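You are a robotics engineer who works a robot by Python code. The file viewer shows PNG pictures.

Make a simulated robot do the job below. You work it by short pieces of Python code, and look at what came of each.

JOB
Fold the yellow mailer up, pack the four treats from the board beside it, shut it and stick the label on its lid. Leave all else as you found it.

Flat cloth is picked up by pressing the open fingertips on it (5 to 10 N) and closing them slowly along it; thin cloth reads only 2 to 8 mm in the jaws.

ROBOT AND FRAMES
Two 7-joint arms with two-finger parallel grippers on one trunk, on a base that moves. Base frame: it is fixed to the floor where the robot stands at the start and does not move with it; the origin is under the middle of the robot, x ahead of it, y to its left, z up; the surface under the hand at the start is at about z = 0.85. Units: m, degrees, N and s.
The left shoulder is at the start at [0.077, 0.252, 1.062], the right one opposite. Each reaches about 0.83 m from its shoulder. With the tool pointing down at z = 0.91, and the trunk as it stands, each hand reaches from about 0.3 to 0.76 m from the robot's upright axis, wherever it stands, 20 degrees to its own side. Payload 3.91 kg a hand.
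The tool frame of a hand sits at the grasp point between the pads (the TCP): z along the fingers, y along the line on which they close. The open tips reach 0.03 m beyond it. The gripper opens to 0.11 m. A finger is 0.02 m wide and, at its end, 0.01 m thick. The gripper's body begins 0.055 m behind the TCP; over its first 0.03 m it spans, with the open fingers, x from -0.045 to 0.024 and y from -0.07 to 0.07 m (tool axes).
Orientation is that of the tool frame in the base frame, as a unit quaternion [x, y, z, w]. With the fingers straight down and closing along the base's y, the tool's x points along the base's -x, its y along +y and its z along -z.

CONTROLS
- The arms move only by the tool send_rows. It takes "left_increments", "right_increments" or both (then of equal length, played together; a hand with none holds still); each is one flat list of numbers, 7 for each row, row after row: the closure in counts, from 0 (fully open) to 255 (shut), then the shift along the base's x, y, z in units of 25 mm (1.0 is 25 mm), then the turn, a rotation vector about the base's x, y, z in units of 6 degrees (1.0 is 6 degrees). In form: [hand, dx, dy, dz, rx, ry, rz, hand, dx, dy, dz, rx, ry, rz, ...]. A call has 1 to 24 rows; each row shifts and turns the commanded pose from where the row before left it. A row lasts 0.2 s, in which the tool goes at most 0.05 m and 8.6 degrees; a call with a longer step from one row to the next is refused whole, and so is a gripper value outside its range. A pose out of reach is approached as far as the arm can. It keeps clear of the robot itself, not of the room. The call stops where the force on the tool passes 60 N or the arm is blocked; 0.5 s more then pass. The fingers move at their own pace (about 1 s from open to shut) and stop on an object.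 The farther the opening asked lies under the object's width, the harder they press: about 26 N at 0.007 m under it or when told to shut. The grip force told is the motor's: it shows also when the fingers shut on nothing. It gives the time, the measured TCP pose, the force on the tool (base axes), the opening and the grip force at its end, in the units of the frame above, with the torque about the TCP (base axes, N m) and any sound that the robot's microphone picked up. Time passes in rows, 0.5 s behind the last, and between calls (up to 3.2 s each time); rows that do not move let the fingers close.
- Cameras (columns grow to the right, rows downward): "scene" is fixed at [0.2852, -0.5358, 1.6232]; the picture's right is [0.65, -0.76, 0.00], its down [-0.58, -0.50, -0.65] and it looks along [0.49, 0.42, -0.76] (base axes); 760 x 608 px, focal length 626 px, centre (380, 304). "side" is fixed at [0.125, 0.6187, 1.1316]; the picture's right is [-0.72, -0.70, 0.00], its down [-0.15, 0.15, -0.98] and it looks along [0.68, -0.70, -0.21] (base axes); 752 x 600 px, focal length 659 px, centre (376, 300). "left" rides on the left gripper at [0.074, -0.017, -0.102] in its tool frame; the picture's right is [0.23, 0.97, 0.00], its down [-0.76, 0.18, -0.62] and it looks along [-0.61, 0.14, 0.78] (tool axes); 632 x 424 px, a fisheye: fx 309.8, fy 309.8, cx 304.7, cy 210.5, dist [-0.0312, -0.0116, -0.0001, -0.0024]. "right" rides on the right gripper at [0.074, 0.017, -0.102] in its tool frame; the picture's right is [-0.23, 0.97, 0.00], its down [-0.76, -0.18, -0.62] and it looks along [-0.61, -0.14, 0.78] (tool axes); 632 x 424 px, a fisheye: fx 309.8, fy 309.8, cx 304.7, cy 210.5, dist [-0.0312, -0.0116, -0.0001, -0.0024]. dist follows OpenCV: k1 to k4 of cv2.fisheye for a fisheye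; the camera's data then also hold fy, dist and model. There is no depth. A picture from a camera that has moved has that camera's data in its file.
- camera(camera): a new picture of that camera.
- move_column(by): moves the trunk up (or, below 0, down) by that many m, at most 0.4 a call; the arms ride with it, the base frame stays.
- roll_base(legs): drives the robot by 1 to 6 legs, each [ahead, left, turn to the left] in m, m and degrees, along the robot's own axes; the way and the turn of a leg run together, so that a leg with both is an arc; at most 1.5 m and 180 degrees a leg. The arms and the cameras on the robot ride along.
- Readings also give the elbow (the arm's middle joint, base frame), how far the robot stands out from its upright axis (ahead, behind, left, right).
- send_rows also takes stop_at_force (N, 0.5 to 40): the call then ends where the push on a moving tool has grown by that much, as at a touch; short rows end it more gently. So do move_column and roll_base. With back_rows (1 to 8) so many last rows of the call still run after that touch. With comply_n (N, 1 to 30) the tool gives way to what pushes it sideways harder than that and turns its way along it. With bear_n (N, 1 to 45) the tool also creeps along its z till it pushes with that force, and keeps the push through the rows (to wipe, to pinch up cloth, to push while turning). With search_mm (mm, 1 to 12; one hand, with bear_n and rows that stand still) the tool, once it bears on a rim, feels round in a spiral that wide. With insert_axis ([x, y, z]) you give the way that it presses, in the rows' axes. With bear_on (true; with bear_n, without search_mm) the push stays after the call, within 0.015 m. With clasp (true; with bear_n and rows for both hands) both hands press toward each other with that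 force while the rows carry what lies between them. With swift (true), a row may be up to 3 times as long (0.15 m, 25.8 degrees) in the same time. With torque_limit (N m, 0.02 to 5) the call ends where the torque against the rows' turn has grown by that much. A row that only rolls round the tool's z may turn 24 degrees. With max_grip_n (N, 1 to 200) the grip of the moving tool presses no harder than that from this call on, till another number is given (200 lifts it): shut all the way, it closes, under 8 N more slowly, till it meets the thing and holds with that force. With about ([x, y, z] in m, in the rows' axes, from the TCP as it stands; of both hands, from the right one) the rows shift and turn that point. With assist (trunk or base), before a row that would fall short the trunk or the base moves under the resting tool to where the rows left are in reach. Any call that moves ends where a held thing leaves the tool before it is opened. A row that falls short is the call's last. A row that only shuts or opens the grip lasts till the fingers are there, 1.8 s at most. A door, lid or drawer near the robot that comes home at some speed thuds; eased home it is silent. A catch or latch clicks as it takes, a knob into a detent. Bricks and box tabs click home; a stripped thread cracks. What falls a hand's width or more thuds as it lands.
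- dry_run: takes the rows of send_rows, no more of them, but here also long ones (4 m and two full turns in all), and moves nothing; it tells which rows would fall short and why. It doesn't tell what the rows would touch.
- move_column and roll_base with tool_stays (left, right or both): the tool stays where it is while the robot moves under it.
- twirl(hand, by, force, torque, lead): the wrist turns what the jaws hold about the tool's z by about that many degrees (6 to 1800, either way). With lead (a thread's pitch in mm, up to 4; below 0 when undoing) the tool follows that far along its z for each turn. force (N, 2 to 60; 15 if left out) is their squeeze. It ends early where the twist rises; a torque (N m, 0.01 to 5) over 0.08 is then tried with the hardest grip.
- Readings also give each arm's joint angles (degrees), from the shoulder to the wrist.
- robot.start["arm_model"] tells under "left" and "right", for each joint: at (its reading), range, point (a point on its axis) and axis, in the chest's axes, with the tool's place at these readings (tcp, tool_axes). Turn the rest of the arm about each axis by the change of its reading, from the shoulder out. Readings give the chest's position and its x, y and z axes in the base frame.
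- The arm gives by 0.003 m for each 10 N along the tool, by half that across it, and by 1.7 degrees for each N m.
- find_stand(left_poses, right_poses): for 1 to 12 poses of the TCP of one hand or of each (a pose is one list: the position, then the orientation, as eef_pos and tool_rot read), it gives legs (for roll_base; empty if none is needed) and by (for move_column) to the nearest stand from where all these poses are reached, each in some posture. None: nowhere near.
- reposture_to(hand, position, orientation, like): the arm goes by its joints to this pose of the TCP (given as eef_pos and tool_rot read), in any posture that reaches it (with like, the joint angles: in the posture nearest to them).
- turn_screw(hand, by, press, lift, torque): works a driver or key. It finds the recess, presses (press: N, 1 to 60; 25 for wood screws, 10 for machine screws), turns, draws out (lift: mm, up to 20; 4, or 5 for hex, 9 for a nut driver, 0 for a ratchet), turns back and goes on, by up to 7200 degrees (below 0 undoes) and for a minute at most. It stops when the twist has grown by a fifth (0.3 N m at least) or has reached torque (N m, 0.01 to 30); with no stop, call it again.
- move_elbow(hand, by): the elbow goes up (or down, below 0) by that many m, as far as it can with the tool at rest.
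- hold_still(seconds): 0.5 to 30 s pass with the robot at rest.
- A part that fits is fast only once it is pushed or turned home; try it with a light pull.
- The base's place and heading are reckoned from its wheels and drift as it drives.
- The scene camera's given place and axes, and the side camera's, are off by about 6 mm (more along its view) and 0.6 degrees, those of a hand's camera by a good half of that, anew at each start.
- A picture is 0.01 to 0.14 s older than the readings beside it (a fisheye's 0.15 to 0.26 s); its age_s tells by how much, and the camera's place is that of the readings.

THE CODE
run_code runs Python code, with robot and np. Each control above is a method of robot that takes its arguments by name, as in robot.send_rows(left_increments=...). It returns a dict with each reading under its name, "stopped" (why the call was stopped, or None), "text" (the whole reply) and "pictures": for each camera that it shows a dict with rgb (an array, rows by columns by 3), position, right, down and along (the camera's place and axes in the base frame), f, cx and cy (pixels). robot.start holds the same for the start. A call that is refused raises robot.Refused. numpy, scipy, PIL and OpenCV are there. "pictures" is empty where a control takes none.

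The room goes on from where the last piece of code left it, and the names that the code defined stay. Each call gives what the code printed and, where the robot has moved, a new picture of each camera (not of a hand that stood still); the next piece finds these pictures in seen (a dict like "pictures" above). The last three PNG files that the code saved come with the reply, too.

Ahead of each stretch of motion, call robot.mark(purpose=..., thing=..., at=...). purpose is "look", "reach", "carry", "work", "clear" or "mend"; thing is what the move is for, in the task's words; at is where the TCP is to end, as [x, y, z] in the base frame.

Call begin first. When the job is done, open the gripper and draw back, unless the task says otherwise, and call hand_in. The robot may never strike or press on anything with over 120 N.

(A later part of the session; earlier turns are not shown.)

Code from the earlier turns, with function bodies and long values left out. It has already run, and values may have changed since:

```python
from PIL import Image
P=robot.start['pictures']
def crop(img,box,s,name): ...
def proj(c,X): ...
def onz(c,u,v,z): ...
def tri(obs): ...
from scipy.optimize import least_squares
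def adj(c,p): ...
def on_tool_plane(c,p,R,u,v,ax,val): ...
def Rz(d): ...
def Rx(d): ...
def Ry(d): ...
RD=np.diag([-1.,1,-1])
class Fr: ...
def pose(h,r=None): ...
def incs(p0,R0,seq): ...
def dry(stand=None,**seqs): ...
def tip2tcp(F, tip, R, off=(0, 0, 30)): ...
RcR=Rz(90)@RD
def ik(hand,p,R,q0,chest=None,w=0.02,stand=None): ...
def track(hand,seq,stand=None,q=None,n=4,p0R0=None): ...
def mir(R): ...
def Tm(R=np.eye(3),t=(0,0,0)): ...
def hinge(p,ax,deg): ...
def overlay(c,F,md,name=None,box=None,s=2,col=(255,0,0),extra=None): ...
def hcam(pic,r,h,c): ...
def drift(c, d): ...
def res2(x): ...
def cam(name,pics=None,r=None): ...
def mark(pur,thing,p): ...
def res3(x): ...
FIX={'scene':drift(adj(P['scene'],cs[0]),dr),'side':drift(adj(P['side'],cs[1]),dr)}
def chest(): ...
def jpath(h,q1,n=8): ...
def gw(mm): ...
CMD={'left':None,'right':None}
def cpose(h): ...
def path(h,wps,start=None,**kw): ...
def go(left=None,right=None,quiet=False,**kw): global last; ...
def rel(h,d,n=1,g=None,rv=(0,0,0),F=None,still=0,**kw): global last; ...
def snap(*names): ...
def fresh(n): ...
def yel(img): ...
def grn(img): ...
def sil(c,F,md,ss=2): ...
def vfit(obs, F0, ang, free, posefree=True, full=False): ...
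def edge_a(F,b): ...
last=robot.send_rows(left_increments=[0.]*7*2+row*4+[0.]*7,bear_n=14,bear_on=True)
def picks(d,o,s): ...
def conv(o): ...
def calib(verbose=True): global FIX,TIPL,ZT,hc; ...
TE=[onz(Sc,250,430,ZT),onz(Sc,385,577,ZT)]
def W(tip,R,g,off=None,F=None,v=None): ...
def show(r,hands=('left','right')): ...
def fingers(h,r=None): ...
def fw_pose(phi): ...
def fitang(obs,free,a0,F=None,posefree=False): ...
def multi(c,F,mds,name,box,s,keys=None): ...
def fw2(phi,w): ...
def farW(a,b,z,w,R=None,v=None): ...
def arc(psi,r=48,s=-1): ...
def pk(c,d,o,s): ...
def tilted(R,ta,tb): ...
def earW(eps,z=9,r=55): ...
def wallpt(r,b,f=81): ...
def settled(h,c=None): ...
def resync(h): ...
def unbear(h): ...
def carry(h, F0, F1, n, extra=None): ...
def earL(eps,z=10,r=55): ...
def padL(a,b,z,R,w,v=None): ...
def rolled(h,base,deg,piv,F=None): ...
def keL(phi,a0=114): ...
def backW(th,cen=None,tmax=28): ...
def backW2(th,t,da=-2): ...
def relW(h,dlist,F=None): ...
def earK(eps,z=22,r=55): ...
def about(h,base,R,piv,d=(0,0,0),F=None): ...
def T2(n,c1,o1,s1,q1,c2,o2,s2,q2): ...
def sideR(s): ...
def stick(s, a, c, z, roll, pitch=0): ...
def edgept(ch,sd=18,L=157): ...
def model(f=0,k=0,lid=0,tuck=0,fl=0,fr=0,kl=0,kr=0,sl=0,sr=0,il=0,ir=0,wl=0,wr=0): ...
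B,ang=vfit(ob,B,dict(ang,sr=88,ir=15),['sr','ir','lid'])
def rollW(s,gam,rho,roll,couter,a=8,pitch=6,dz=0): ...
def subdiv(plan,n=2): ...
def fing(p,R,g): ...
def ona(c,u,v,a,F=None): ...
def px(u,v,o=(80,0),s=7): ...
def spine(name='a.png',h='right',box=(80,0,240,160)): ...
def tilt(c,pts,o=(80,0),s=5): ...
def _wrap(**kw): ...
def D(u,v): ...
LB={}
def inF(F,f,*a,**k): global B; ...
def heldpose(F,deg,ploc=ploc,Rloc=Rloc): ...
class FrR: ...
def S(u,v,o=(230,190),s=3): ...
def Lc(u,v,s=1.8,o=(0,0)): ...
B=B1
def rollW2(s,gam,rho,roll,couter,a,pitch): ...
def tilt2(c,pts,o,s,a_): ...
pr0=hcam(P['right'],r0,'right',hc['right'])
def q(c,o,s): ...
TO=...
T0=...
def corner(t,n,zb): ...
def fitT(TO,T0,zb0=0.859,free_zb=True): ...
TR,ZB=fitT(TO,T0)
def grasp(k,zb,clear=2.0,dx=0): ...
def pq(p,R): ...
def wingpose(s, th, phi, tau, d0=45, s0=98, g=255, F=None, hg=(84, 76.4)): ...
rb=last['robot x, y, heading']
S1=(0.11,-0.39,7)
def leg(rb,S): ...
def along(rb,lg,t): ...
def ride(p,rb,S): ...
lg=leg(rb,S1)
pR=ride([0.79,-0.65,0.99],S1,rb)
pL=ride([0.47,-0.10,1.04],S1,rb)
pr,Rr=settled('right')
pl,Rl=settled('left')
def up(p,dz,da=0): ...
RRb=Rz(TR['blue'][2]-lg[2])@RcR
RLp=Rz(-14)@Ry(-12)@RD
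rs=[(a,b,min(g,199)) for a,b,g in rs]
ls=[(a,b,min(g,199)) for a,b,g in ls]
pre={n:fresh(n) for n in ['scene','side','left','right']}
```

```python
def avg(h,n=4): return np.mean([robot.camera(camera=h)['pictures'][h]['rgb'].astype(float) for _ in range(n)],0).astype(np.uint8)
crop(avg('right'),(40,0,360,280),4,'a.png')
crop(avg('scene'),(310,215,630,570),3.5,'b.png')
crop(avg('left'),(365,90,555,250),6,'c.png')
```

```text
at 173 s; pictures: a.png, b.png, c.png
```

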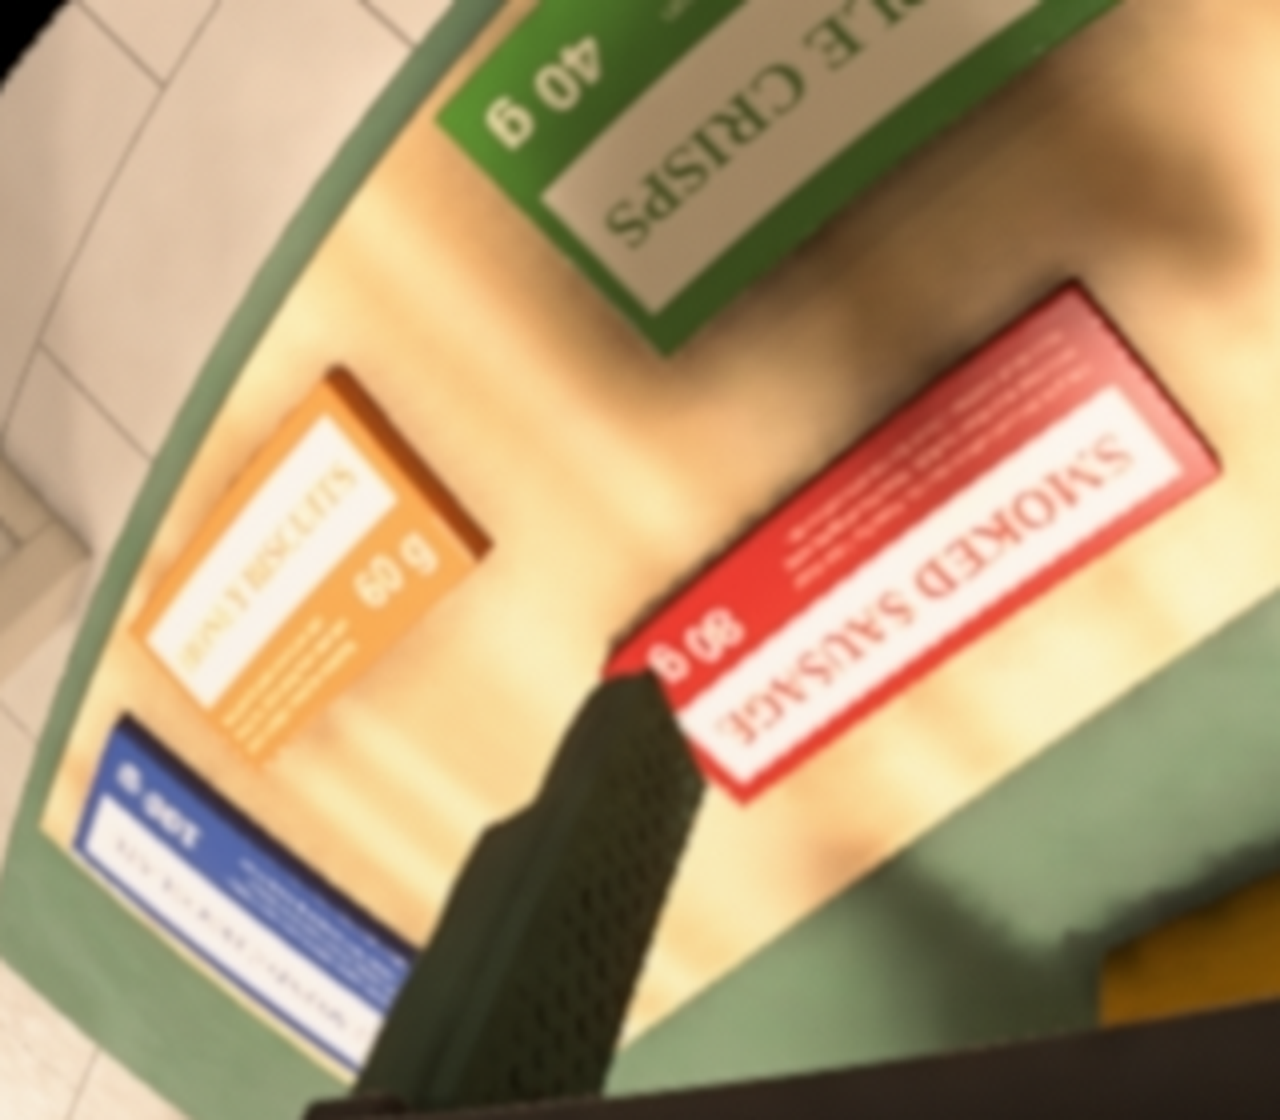

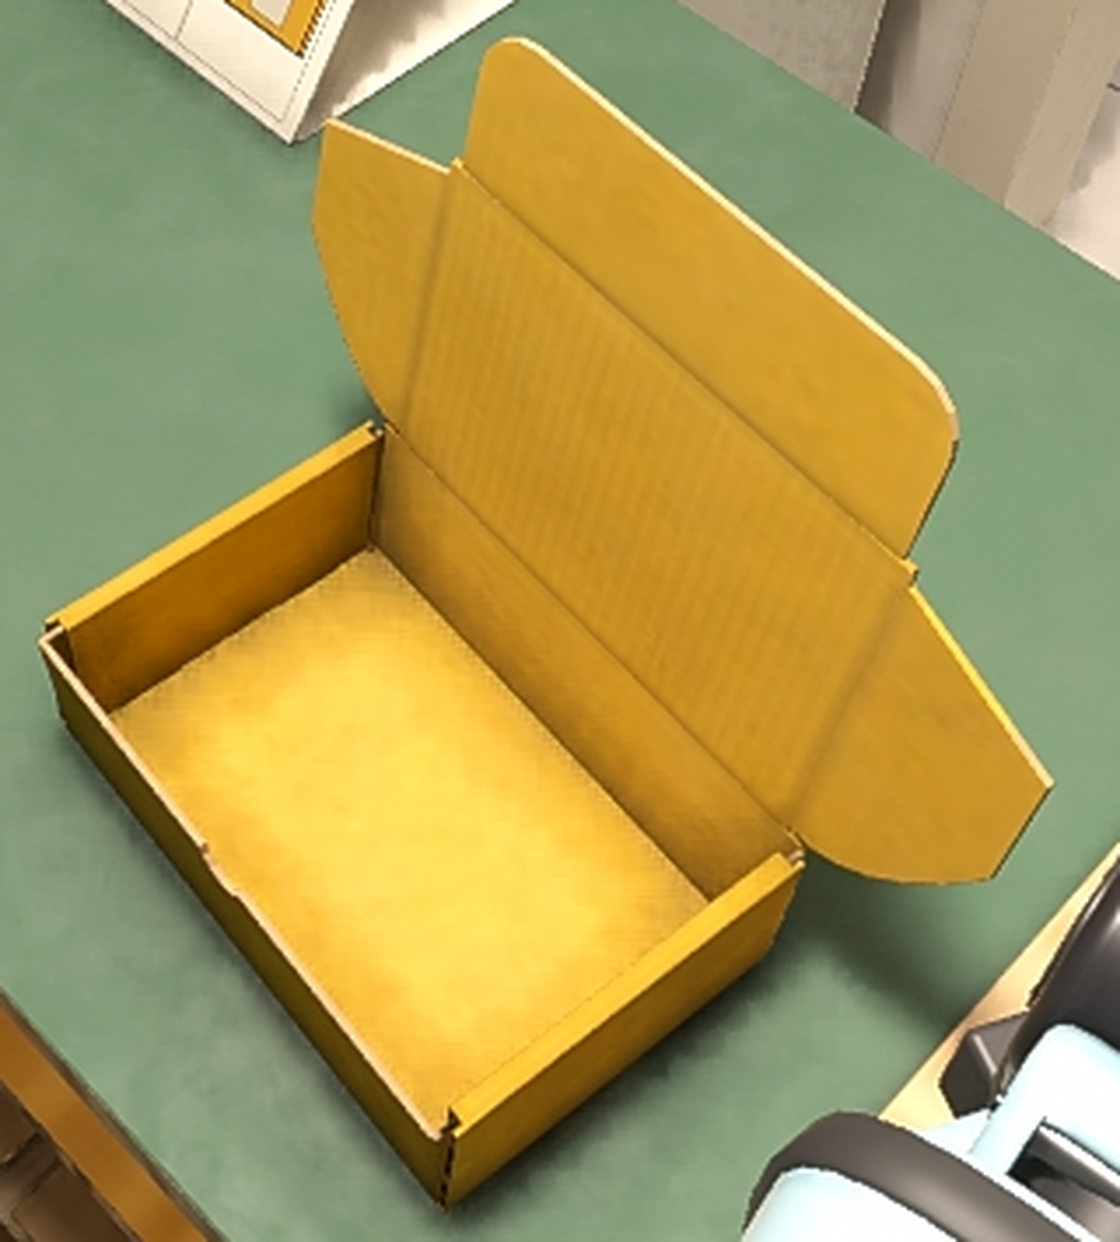

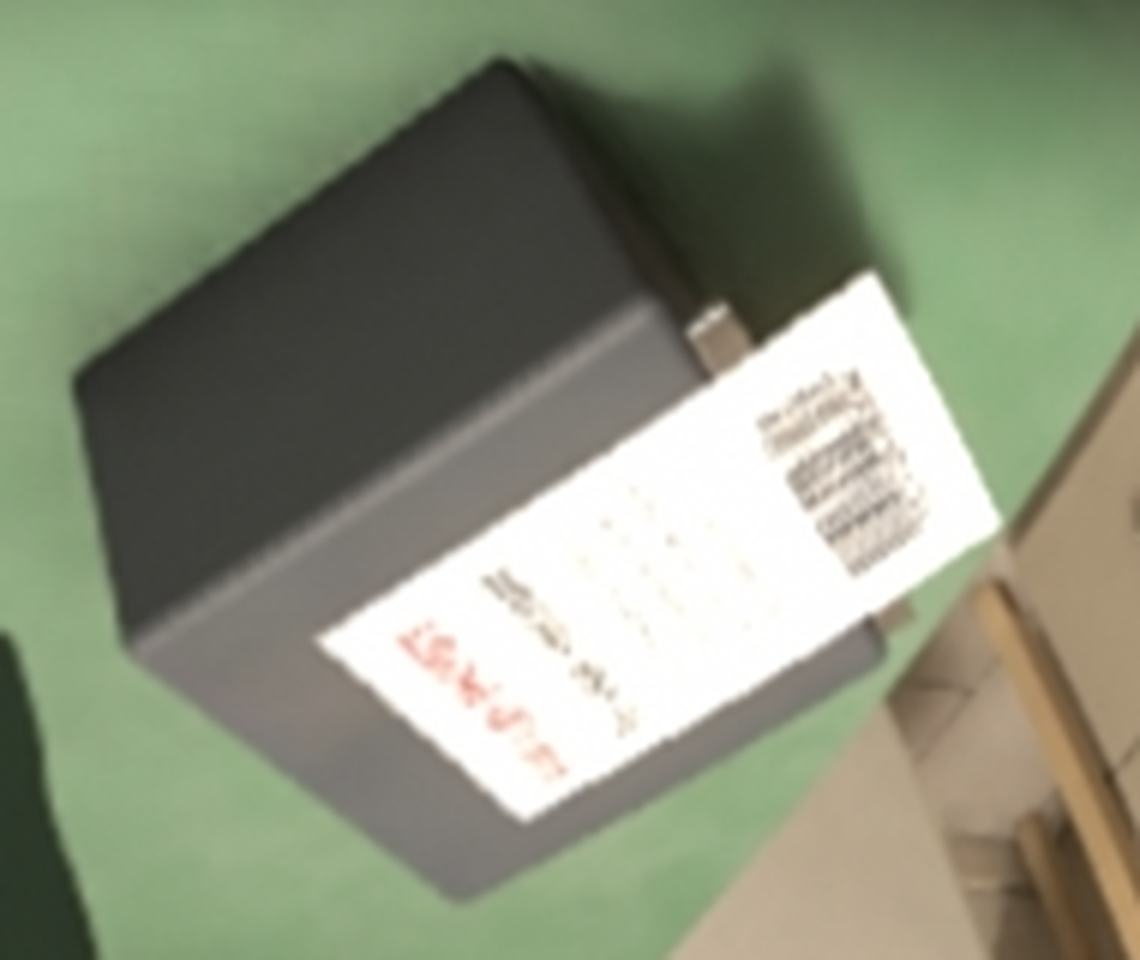

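```python
R2=q(pre['right'],(40,0),4)
TO['red']+=[R2('NRt',1074,287),R2('NLt',1222,470),R2('FLt',744,806)]
TO['green']+=[R2('FRt',435,121),R2('FLt',667,358)]
TO['orange']+=[R2('NRt',324,378),R2('NRb',339,362),R2('NLt',478,562),R2('NLb',495,546),R2('FLt',258,770),R2('FRt',129,629)]
TO['blue']+=[R2('NRt',117,725),R2('NRb',125,711),R2('FRt',73,853)]
TR,ZB=fitT(TO,T0)
sc=pre['scene']
obs=pk(sc,[('sideR',0,446,1208),('sideR',1,454,1133),('sideR',2,803,862),('sideL',1,49,622),('sideL',2,371,423),('front',6,41,640),('front',1,437,1138),('wingL',5,330,121),('wingR',5,1052,782),('wingR',4,993,877),('lid',2,459,161),('lid',1,916,572),('base',3,64,722)],(310,215),3.5)
ang.update(sl=90,il=180,fl=90,fr=90,kl=90,kr=90)
B1,a1=vfit(obs,B,ang,['f','k','lid','sl','sr'])
B=B1;ang.update(a1);md=model(**ang)
overlay(sc,B,md,'a.png',box=(310,215,630,570),s=3.5)
overlay(pre['left'],B,md,'b.png',box=(0,60,160,424),s=3)
Lc=lambda u,v:(pre['left'],365+u/6-.5,90+v/6-.5)
sd=pre['side'];sc0=cam('scene',P)
S_=lambda u,v:(sc0,80+u/5-.5,130+v/5-.5);D_=lambda u,v:(sd,190+u/6-.5,330+v/6-.5)
pts={'lab_TL':(S_(635,354),D_(277,161),Lc(525,824)),'lab_TR':(S_(630,510),D_(714,145),Lc(313,642)),'lab_BL':(S_(333,386),D_(204,396),Lc(1002,523)),'lab_BR':(D_(720,372),Lc(870,268)),'bar_R':(D_(793,318),Lc(722,308)),'bar_L':(D_(150,346),Lc(912,620))}
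for k,v in pts.items():
    X,res=tri(list(v));LB[k]=X;print(k,X.round(4),res)
print(np.linalg.norm(LB['lab_TL']-LB['lab_TR']),np.linalg.norm(LB['lab_TL']-LB['lab_BL']),np.linalg.norm(LB['lab_BR']-LB['lab_BL']),np.linalg.norm(LB['lab_BR']-LB['lab_TR']))
```

```text
red [ 0.6063 -0.5656 -7.4447  0.1374  0.048   0.0101] [[-0.9, -0.0], [-0.4, -0.0], [-0.4, -0.2], [-0.4, 0.7], [0.2, 0.2], [-0.2, -0.0], [-0.1, -0.8], [0.1, 0.2], [-0.6, -0.8], [1.2, 0.3], [1.8, 0.6], [-0.2, -0.1], [-0.4, 0.5], [-0.4, -0.2]]
green [ 0.5349 -0.6589 -7.2453  0.1205  0.0736  0.0104] [[-0.2, -0.3], [-0.1, -0.5], [0.6, -0.6], [-0.0, 1.0], [0.6, -0.9], [-0.2, 0.2], [-0.1, -0.4], [-0.3, 0.2], [-0.2, -0.2]]
orange [ 7.13700e-01 -6.78000e-01 -1.30386e+01  1.07800e-01  5.85000e-02
  9.70000e-03] [[-0.4, -0.5], [0.1, 0.0], [-0.4, -0.9], [-0.2, -0.1], [0.5, -0.2], [-0.7, -0.8], [-0.4, 0.5], [-0.6, 0.1], [0.9, 0.6], [-0.4, 0.1], [-0.4, -0.5], [-0.1, 1.0], [-0.4, -0.1]]
blue [ 0.8416 -0.642  -3.3089  0.0726  0.1479  0.0065] [[-0.0, -0.4], [0.0, 0.3], [-0.1, 0.1], [-0.3, 0.0], [0.4, 0.5], [-0.1, -0.6]]
zb 0.8613167086913913
pose [ 0.6084 -0.3104  0.8529] -11.58 {'f': 85.8, 'fl': 90.0, 'fr': 90.0, 'k': 89.8, 'kl': 90.0, 'kr': 90.0, 'lid': -8.6, 'sr': 88.5, 'ir': 180.0, 'sl': 89.1, 'il': 180.0} res [-1.9 -0.5  0.8 -0.1 -0.2 -0.2 -0.3  0.1  0.2 -0.  -0.3 -0.5 -0.1 -0.1
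 -0.2 -0.2  0.5  0.9 -0.1 -0.  -1.3 -1.   1.6  0.4  0.5  1.4]
lab_TL [0.6964 0.2443 0.9286] [array([1. , 0.1]), array([ 0.6, -0.4]), array([ 1.4, -0.4])]
lab_TR [0.6471 0.184  0.9285] [array([ 1. , -0.1]), array([ 0.8, -0.3]), array([ 1.7, -0.5])]
lab_BL [0.6142 0.3154 0.9244] [array([-2.5,  1.4]), array([-1.9, -0.4]), array([-2.6,  2.3])]
lab_BR [0.5604 0.2564 0.9258] [array([0., 0.]), array([0. , 0.1])]
bar_R [0.5721 0.2318 0.9257] [array([-0.2, -0.2]), array([-0.1, -0.3])]
bar_L [0.6368 0.3088 0.9249] [array([-0.1, -0.1]), array([-0. , -0.1])]
0.07788411564891992 0.10871779550573209 0.07985528197163672 0.11289278600221188
at 173 s; pictures: a.png, b.png
```

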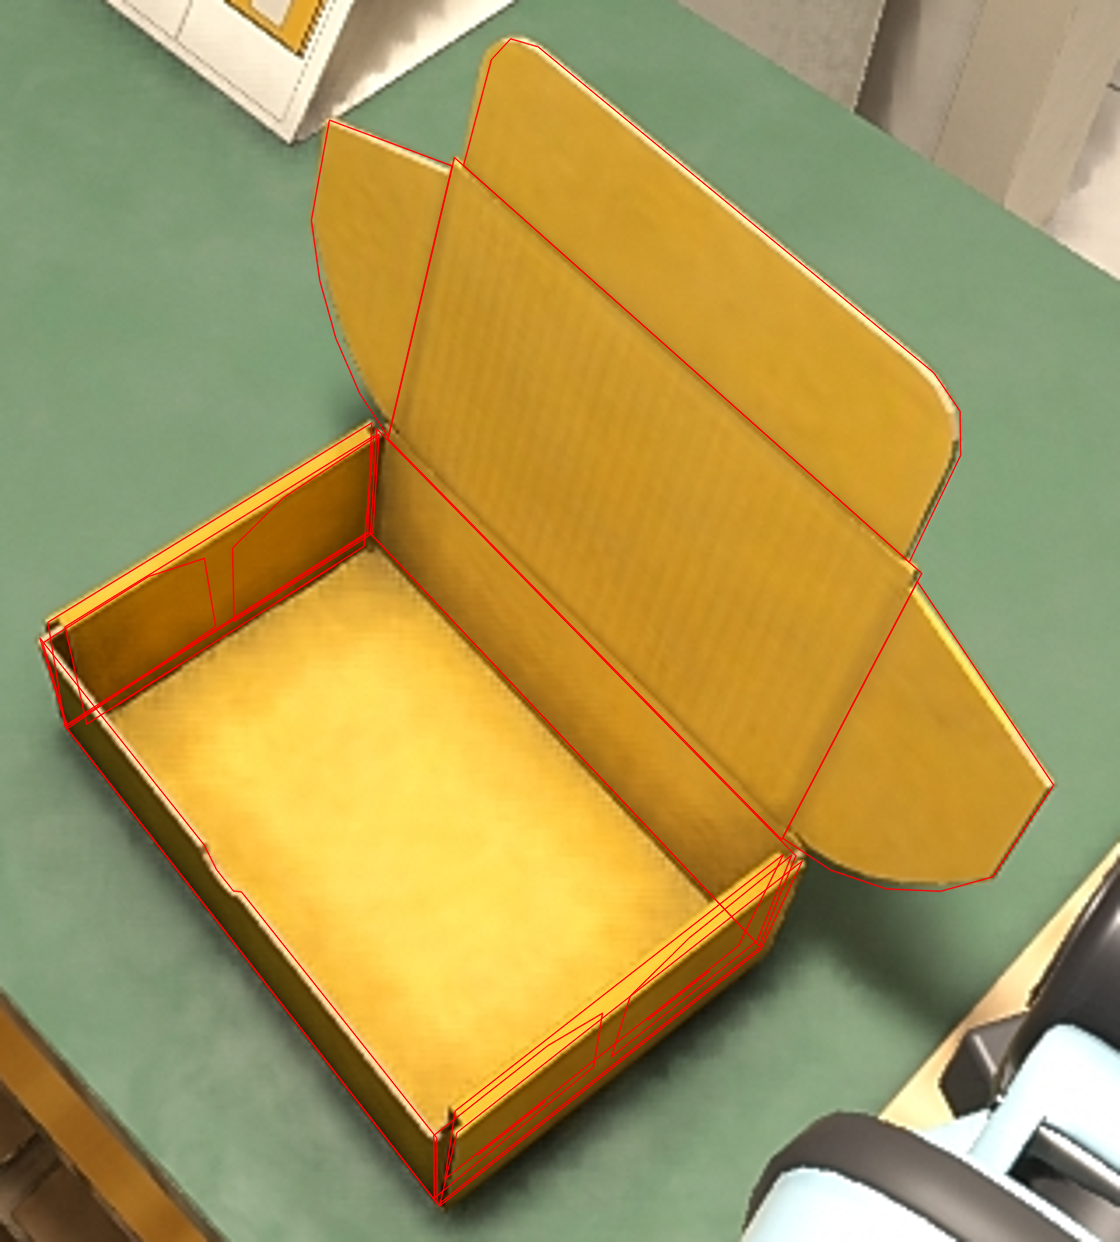

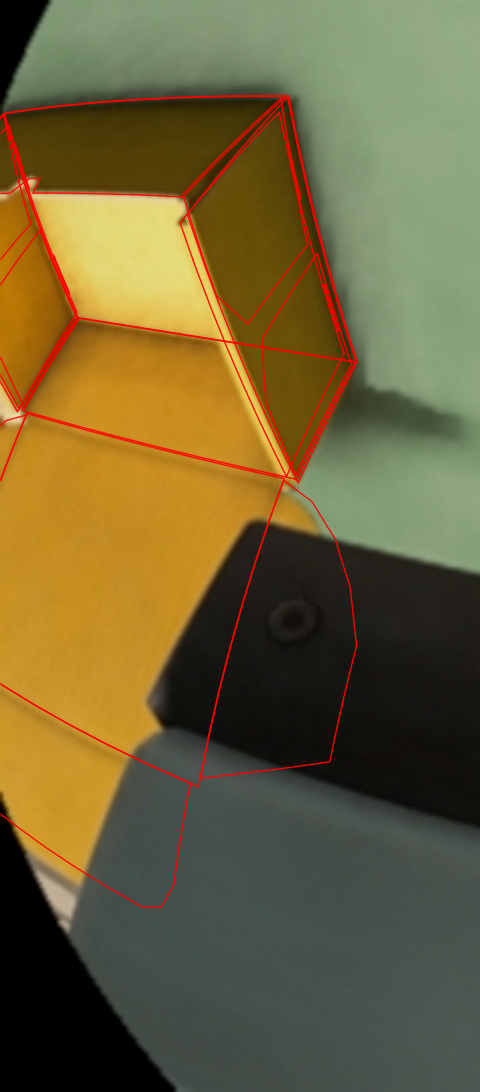

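```python
rb=last['robot x, y, heading'];lg=leg(rb,S1);print(lg)
mark('reach','chocolate bar',[0.79,-0.65,1.0])
last=robot.roll_base(legs=[lg]);CMD['left']=CMD['right']=None
show(last);print(last['robot x, y, heading'],last['right_eef_pos'],last['left_eef_pos'])
cs={n:fresh(n) for n in ['scene','side','left','right']}
def treats_md(TR,zb):
    out={}
    for k,t in TR.items():
        out[k]=B.inv(np.array([corner(t,n+'t',zb) for n in('NL','FL','FR','NR')]))
    return out
overlay(cs['right'],B,treats_md(TR,ZB),'a.png',s=2)
overlay(cs['left'],B,md,'b.png',s=2)
```

```text
[0.08622265964145505, -0.3655496806587382, 27.7]
t 176.6 stopped None
left tcp [-183.8  184.1  194.6] tip [-178.9  186.9  167.7] z [ 0.18  0.1  -0.98] F [-0.8  1.  -0.7] T [0.   0.   0.01] w 0.0241 g 0.1 q [ 155   59  -91  130  -72   98 -100] el [0.29 0.16 1.17]
right tcp [ 239.7 -292.8  147.5] tip [ 240.2 -292.9  120. ] z [ 0.02 -0.   -1.  ] F [0.1 0.2 0.1] T [-0.01 -0.    0.  ] w 0.0945 g 0.0 q [ 143   36 -107   60  106  -94  -57] el [ 0.5  -0.76  1.16]
  > stops so far: 1, the hardest at 86 N
[0.1057, -0.3833, 6.9] [0.7844, -0.6454, 1.0004] [0.4653, -0.0932, 1.0475]
at 177 s; pictures: scene, right, left, side, a.png, b.png
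```

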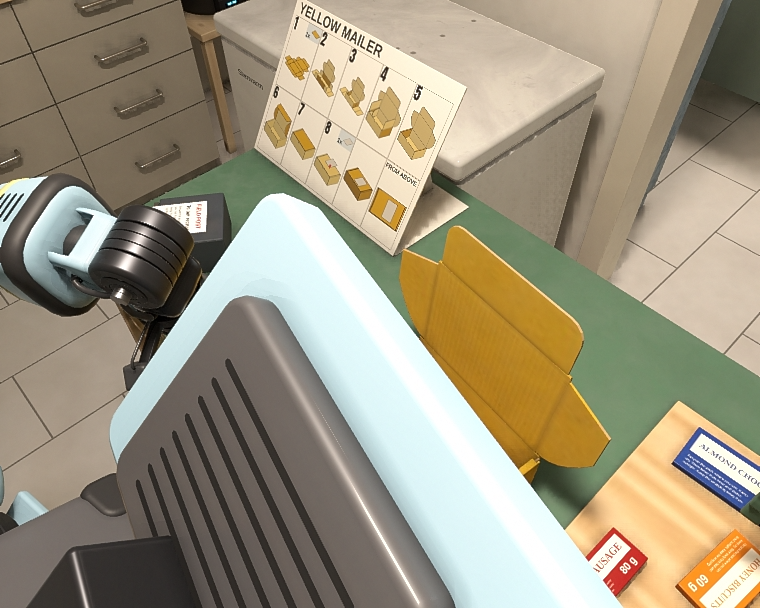

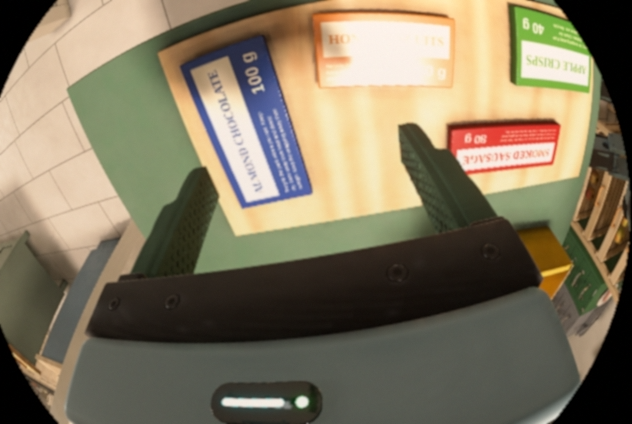

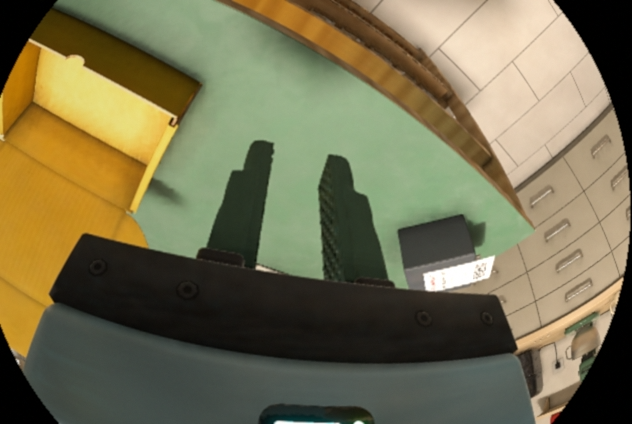

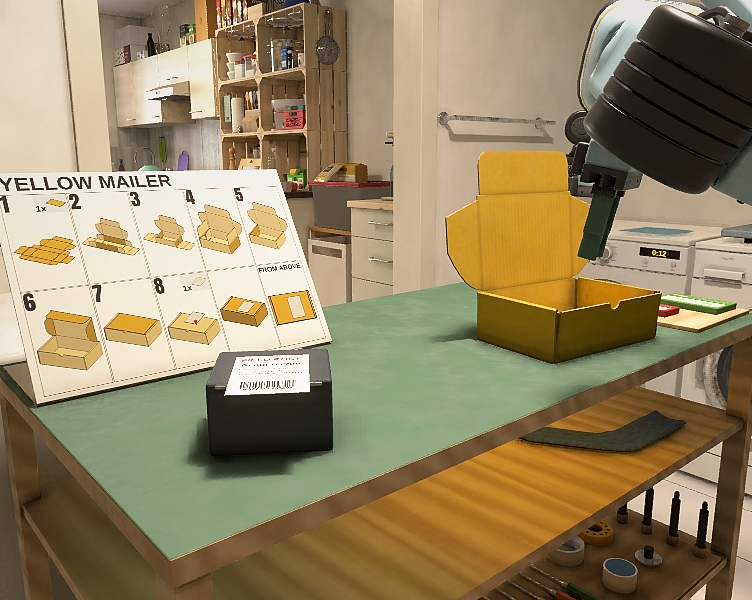

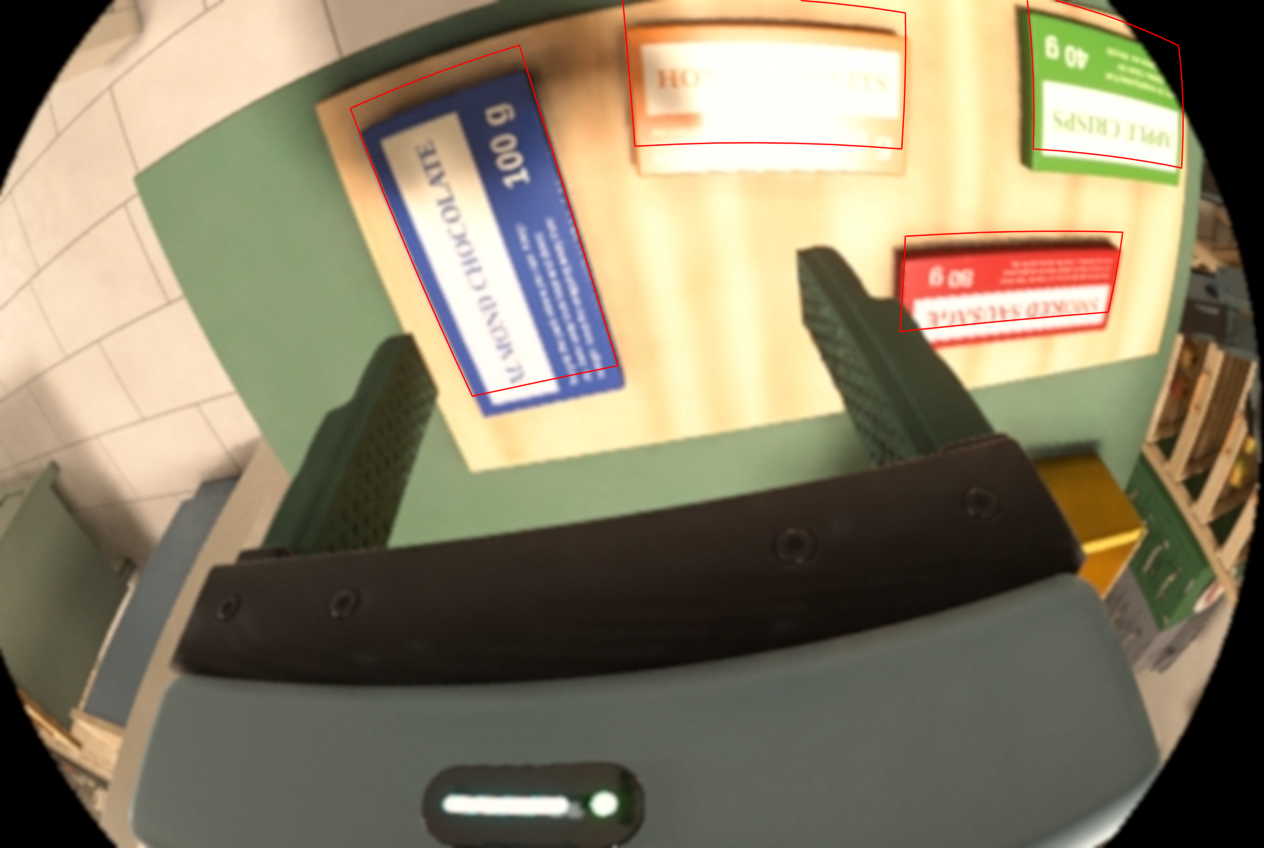

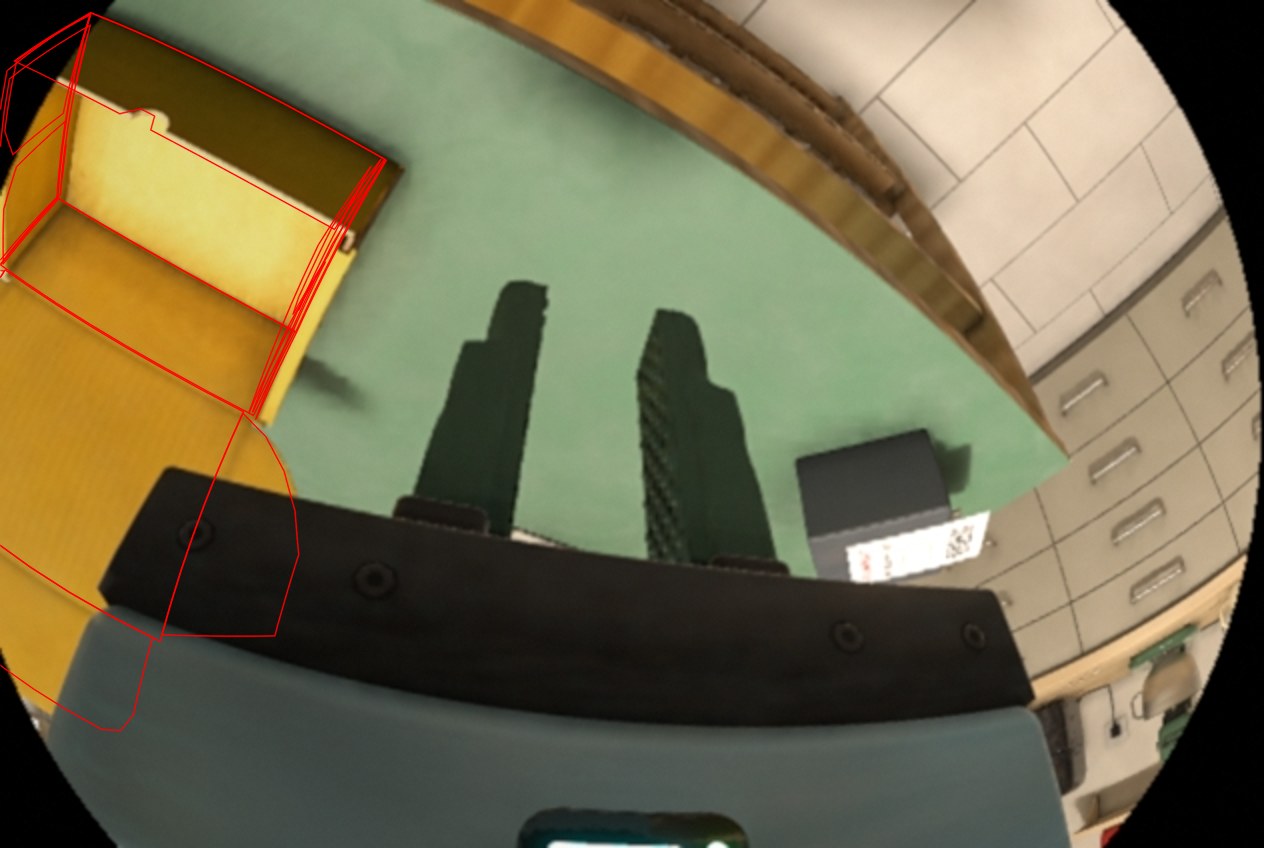

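```python
def dr(X,d): o=np.array([.6,-.2,0]);return o+(np.array(X)-o)@Rz(np.degrees(d[2])).T+[d[0],d[1],0]
def fitdrift(ob):
    def r(d): return np.concatenate([proj(c,dr(X,d))[0]-(u,v) for c,X,u,v in ob])
    s=least_squares(r,[0,0,0],loss='soft_l1',x_scale=.001);print('drift',(s.x*[1e3,1e3,57.3]).round(2),np.round(r(s.x),1));return s.x
def applydrift(d):
    global B,FIX,TR,LB,TE
    o=dr(B.o,d);B=Fr(o[0],o[1],o[2],B.yaw+np.degrees(d[2]))
    FIX={k:drift(v,d) for k,v in FIX.items()}
    for k,t in TR.items(): t[:2]=dr(np.r_[t[:2],0],d)[:2];t[2]+=np.degrees(d[2])
    LB={k:dr(v,d) for k,v in LB.items()};TE=[dr(v,d) for v in TE]
h2=lambda u,v:(u/2-.5,v/2-.5)
ob=[(cs['right'],corner(TR[k],n,ZB),*h2(u,v)) for k,n,u,v in [('blue','FRt',361,130),('blue','NRt',522,73),('blue','NLt',625,386),('blue','FLt',484,417),('orange','FLt',639,174),('orange','NLt',906,173),('orange','FRt',630,30),('orange','NRt',903,38),('green','FLt',1031,168),('green','NLt',1178,186),('green','FRt',1029,12),('red','FRt',906,252),('red','NRt',1119,249),('red','NLt',1105,330)]]
dR=fitdrift(ob)
obL=[(cs['left'],X,*h2(u,v)) for X,u,v in [(B.p((-78,118.5,0)),404,169),(B.p((-78,119.5,78)),355,254),(B.p((77.5,119.5,78)),272,423),(np.array([.6554,.1547,ZT]),797,459),(np.array([.5727,.2192,ZT]),927,429),(LB['lab_BR'],990,511),(LB['lab_TR'],847,546)]]
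dL=fitdrift(obL);d=fitdrift(ob+obL)
```

```text
drift [-1.99 10.08  0.41] [-1.4  2.4  1.7  0.1 -0.4 -0.1 -1.2 -0.8  0.7 -0.2 -1.7  0.1 -1.1 -1.2
  2.3 -0.2  0.9  1.   1.3 -1.3 -0.3  1.2 -0.2  3.2  0.9 -0.1  0.4 -1.5]
drift [ 0.62 10.13  0.5 ] [ 0.9 -1.1 -0.5  0.1  0.4  2.   0.6 -0.2 -0.9 -1.2 -1.1 -0.2 -0.   0.7]
drift [-0.79 10.29  0.27] [-1.6  2.   1.6 -0.2 -0.8 -0.3 -1.7 -1.1  0.5 -0.4 -1.8  0.2 -1.1 -1.4
  2.3 -0.1  0.7  1.2  1.2 -0.9 -0.2  1.4 -0.5  3.3  0.7  0.3  0.2 -1.1
  1.5 -2.   0.2 -1.   0.2  1.3  0.6 -0.2 -0.9 -1.1 -1.2 -0.1 -0.1  0.8]
at 177 s; pictures: none, as the robot has not moved
```

```python
TR0={k:v.copy() for k,v in TR.items()}
applydrift(np.array([-0.0003,0.0102,np.radians(0.35)]))
for k,t in TR0.items(): TR[k]=t.copy();TR[k][:2]=dr(np.r_[t[:2],0],dR)[:2];TR[k][2]+=np.degrees(dR[2])
resync('right');resync('left')
p,R=grasp('blue',ZB,clear=0)
g=gw(90)
seq=path('right',[(p+[-0.004,0,0.04],R,g),(p+[0,0,0.006],R,g,0.02)],v=0.035)
print(len(seq),dry(right=seq+[(p-[0,0,.004],R,g)]))
mark('reach','chocolate bar',p)
go(right=seq,quiet=True);print(last['right_eef_pos'],p,last['stopped'])
rel('right',(0,0,-10),n=3,stop_at_force=4)
print(settled('right')[0]-p)
```

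```text
6 every row is in reach
[0.8437, -0.6306, 0.8953] [ 0.84270466 -0.63023255  0.88881671] None
t 179.4 stopped stopped in row 3 (right hand): the force on the tool changed by as much as was asked; the commanded pose now lies on the row's line, as far along as the tool got
right tcp [ 293.9 -281.2   35. ] tip [ 293.9 -281.2    7.5] z [ 0.  0. -1.] F [-0.7  0.1  0.6] T [-0.01  0.01 -0.01] w 0.0907 g 0.1 q [ 127   22 -104   32  103  -88  -71] el [ 0.54 -0.69  1.08]
  > stops so far: 1, the hardest at 86 N
  > stopped in row 3 (right hand): the force on the tool changed by as much as was asked; the commanded pose now lies on the row's line, as far along as the tool got
[-0.00103448 -0.00183327 -0.00122053]
at 179 s; pictures: scene, right, side
```

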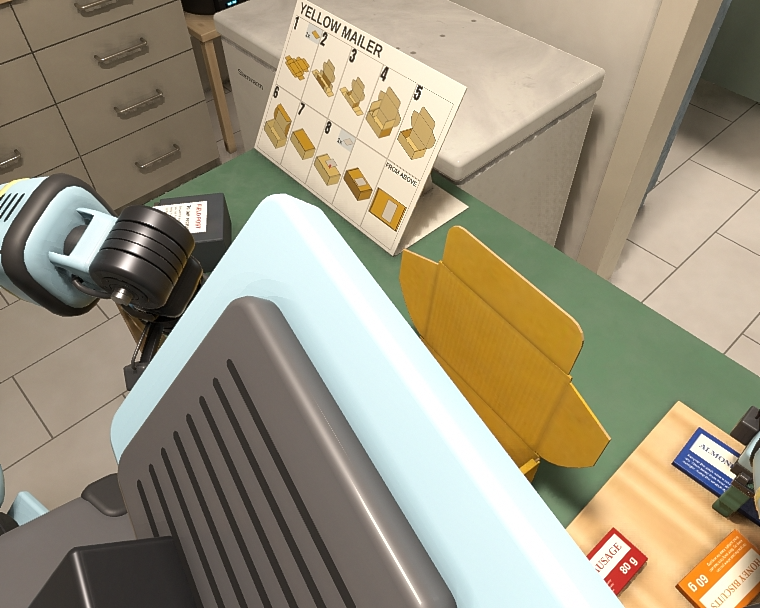

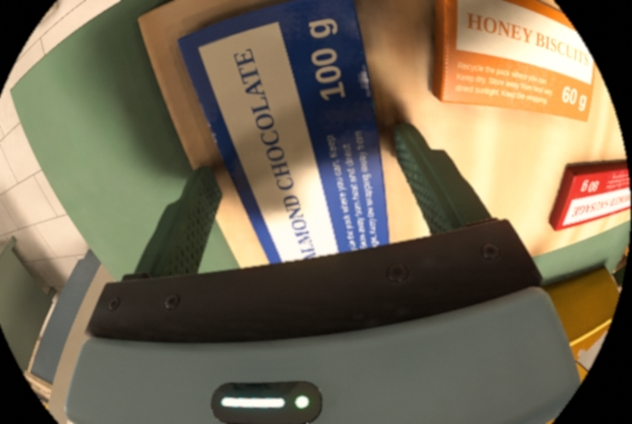

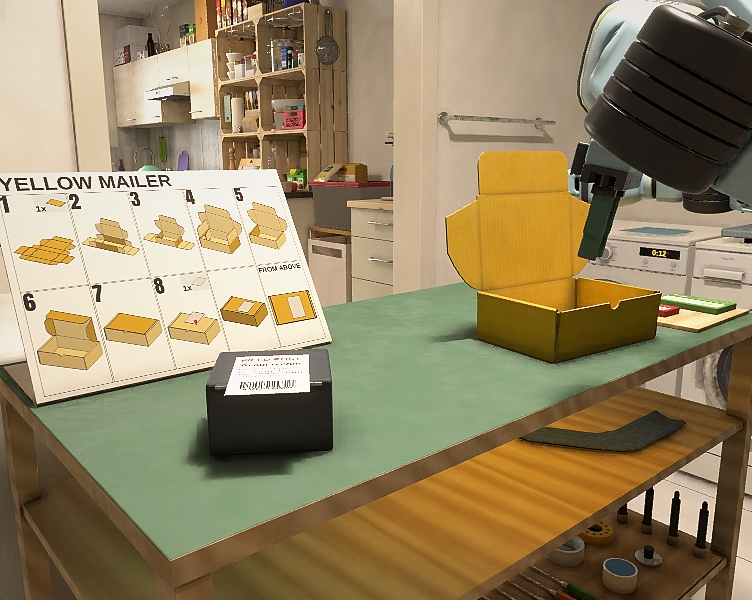

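```python
ZB=0.8601
p0,R0=settled('right');p0=p0+[0,0,0.0006];g=gw(68.5)
go(right=[(p0,R0,g)]*2,quiet=True);print(last['right_grip_width'],last['right_grasp_force'],last['right_ft_force'])
if last['right_grasp_force']>8:
    Rb=B.R.T@R0
    seq=path('right',[(p0+[-0.003,0,0.03],R0,g,0.02),W((150,-300,85),Rz(4)@RcR,g),W((25,-295,102),RcR,g),W((-20,-215,105),RcR,g),W((-15,-80,105),RcR,g),W((-5,-4,100),RcR,g),W((-4,0,70),RcR,g)],v=0.04)
    print(len(seq),dry(right=seq))
    mark('carry','chocolate bar',W((-4,0,3),RcR,g)[0])
    go(right=seq)
    cs={n:fresh(n) for n in ['side','left','right']};md=model(**ang)
    overlay(cs['right'],B,md,'a.png',s=2);overlay(cs['left'],B,md,'b.png',s=2)
```

```text
0.072 7.8 [-0.1, -0.8, 0.2]
at 180 s; pictures: scene, right, side
```

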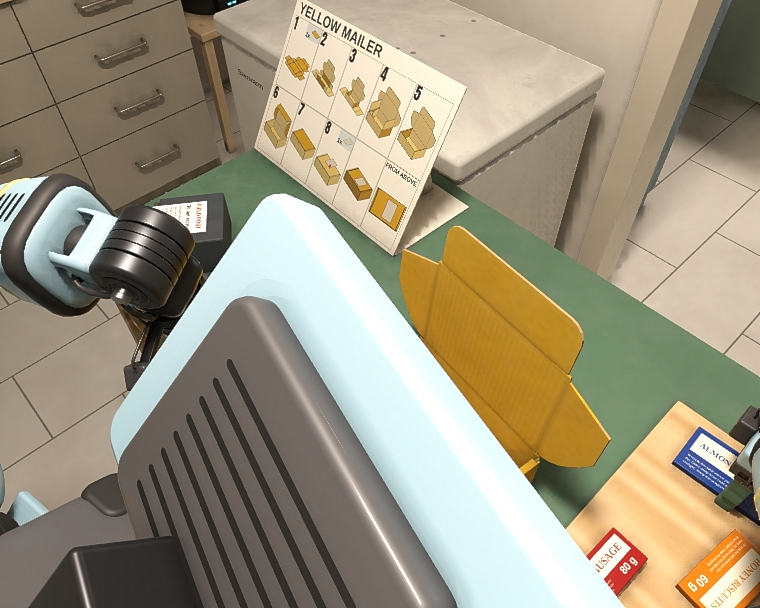

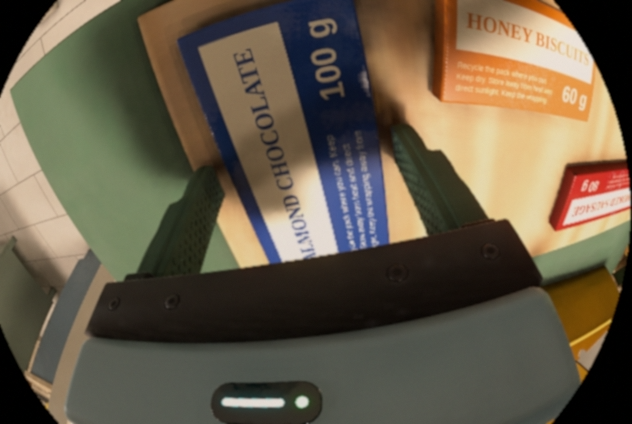

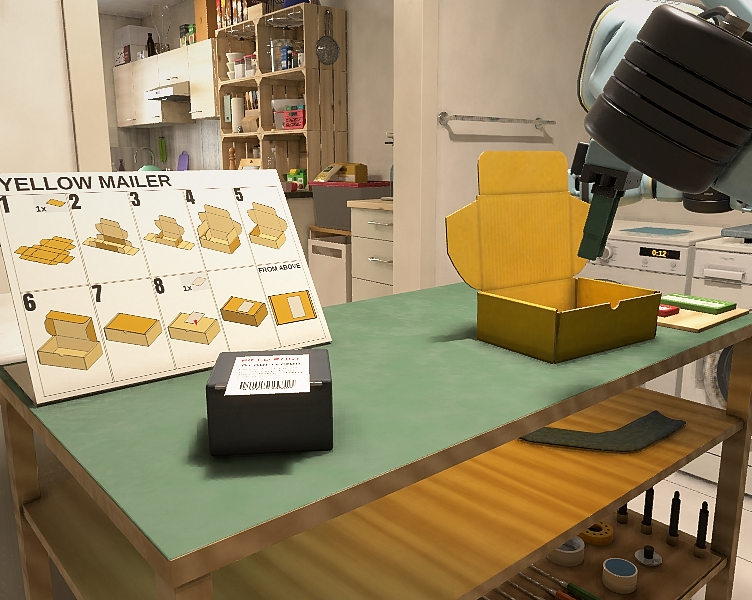

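```python
c_=fresh('right');Image.fromarray(c_['rgb']).save('c.png')
g=gw(67)
seq=[(p0,R0,g)]+path('right',[(p0+[-0.003,0,0.03],R0,g,0.02),W((150,-300,85),Rz(4)@RcR,g),W((25,-295,102),RcR,g),W((-20,-215,105),RcR,g),W((-15,-80,105),RcR,g),W((-5,-4,100),RcR,g),W((-4,0,70),RcR,g)],v=0.04)
seq=[(a,b,g) for a,b,_ in seq]
print(len(seq),dry(right=seq))
mark('carry','chocolate bar',W((-4,0,3),RcR,g)[0])
go(right=seq)
cs={n:fresh(n) for n in ['side','left','right']};md=model(**ang)
overlay(cs['right'],B,md,'a.png',s=2);overlay(cs['left'],B,md,'b.png',s=2);
```

```text
20 every row is in reach
t 184.4 stopped None
left tcp [-180.2  174.   194.8] tip [-175.3  176.8  167.9] z [ 0.18  0.1  -0.98] F [0.4 0.6 0.2] T [-0.01  0.01 -0.01] w 0.0241 g 0.1 q [ 154   59  -91  130  -72   98 -100] el [0.29 0.16 1.17]
right tcp [-3.4  2.8 97.7] tip [-3.5  2.8 70.2] z [-0.  0. -1.] F [-0.3 -0.3 -0.7] T [ 0.02  0.   -0.02] w 0.0715 g 17.6 q [ 140    6 -100   83  109  -84    2] el [ 0.53 -0.59  1.16]
  > stops so far: 1, the hardest at 86 N
at 184 s; pictures: scene, right, side, c.png, a.png, b.png
```

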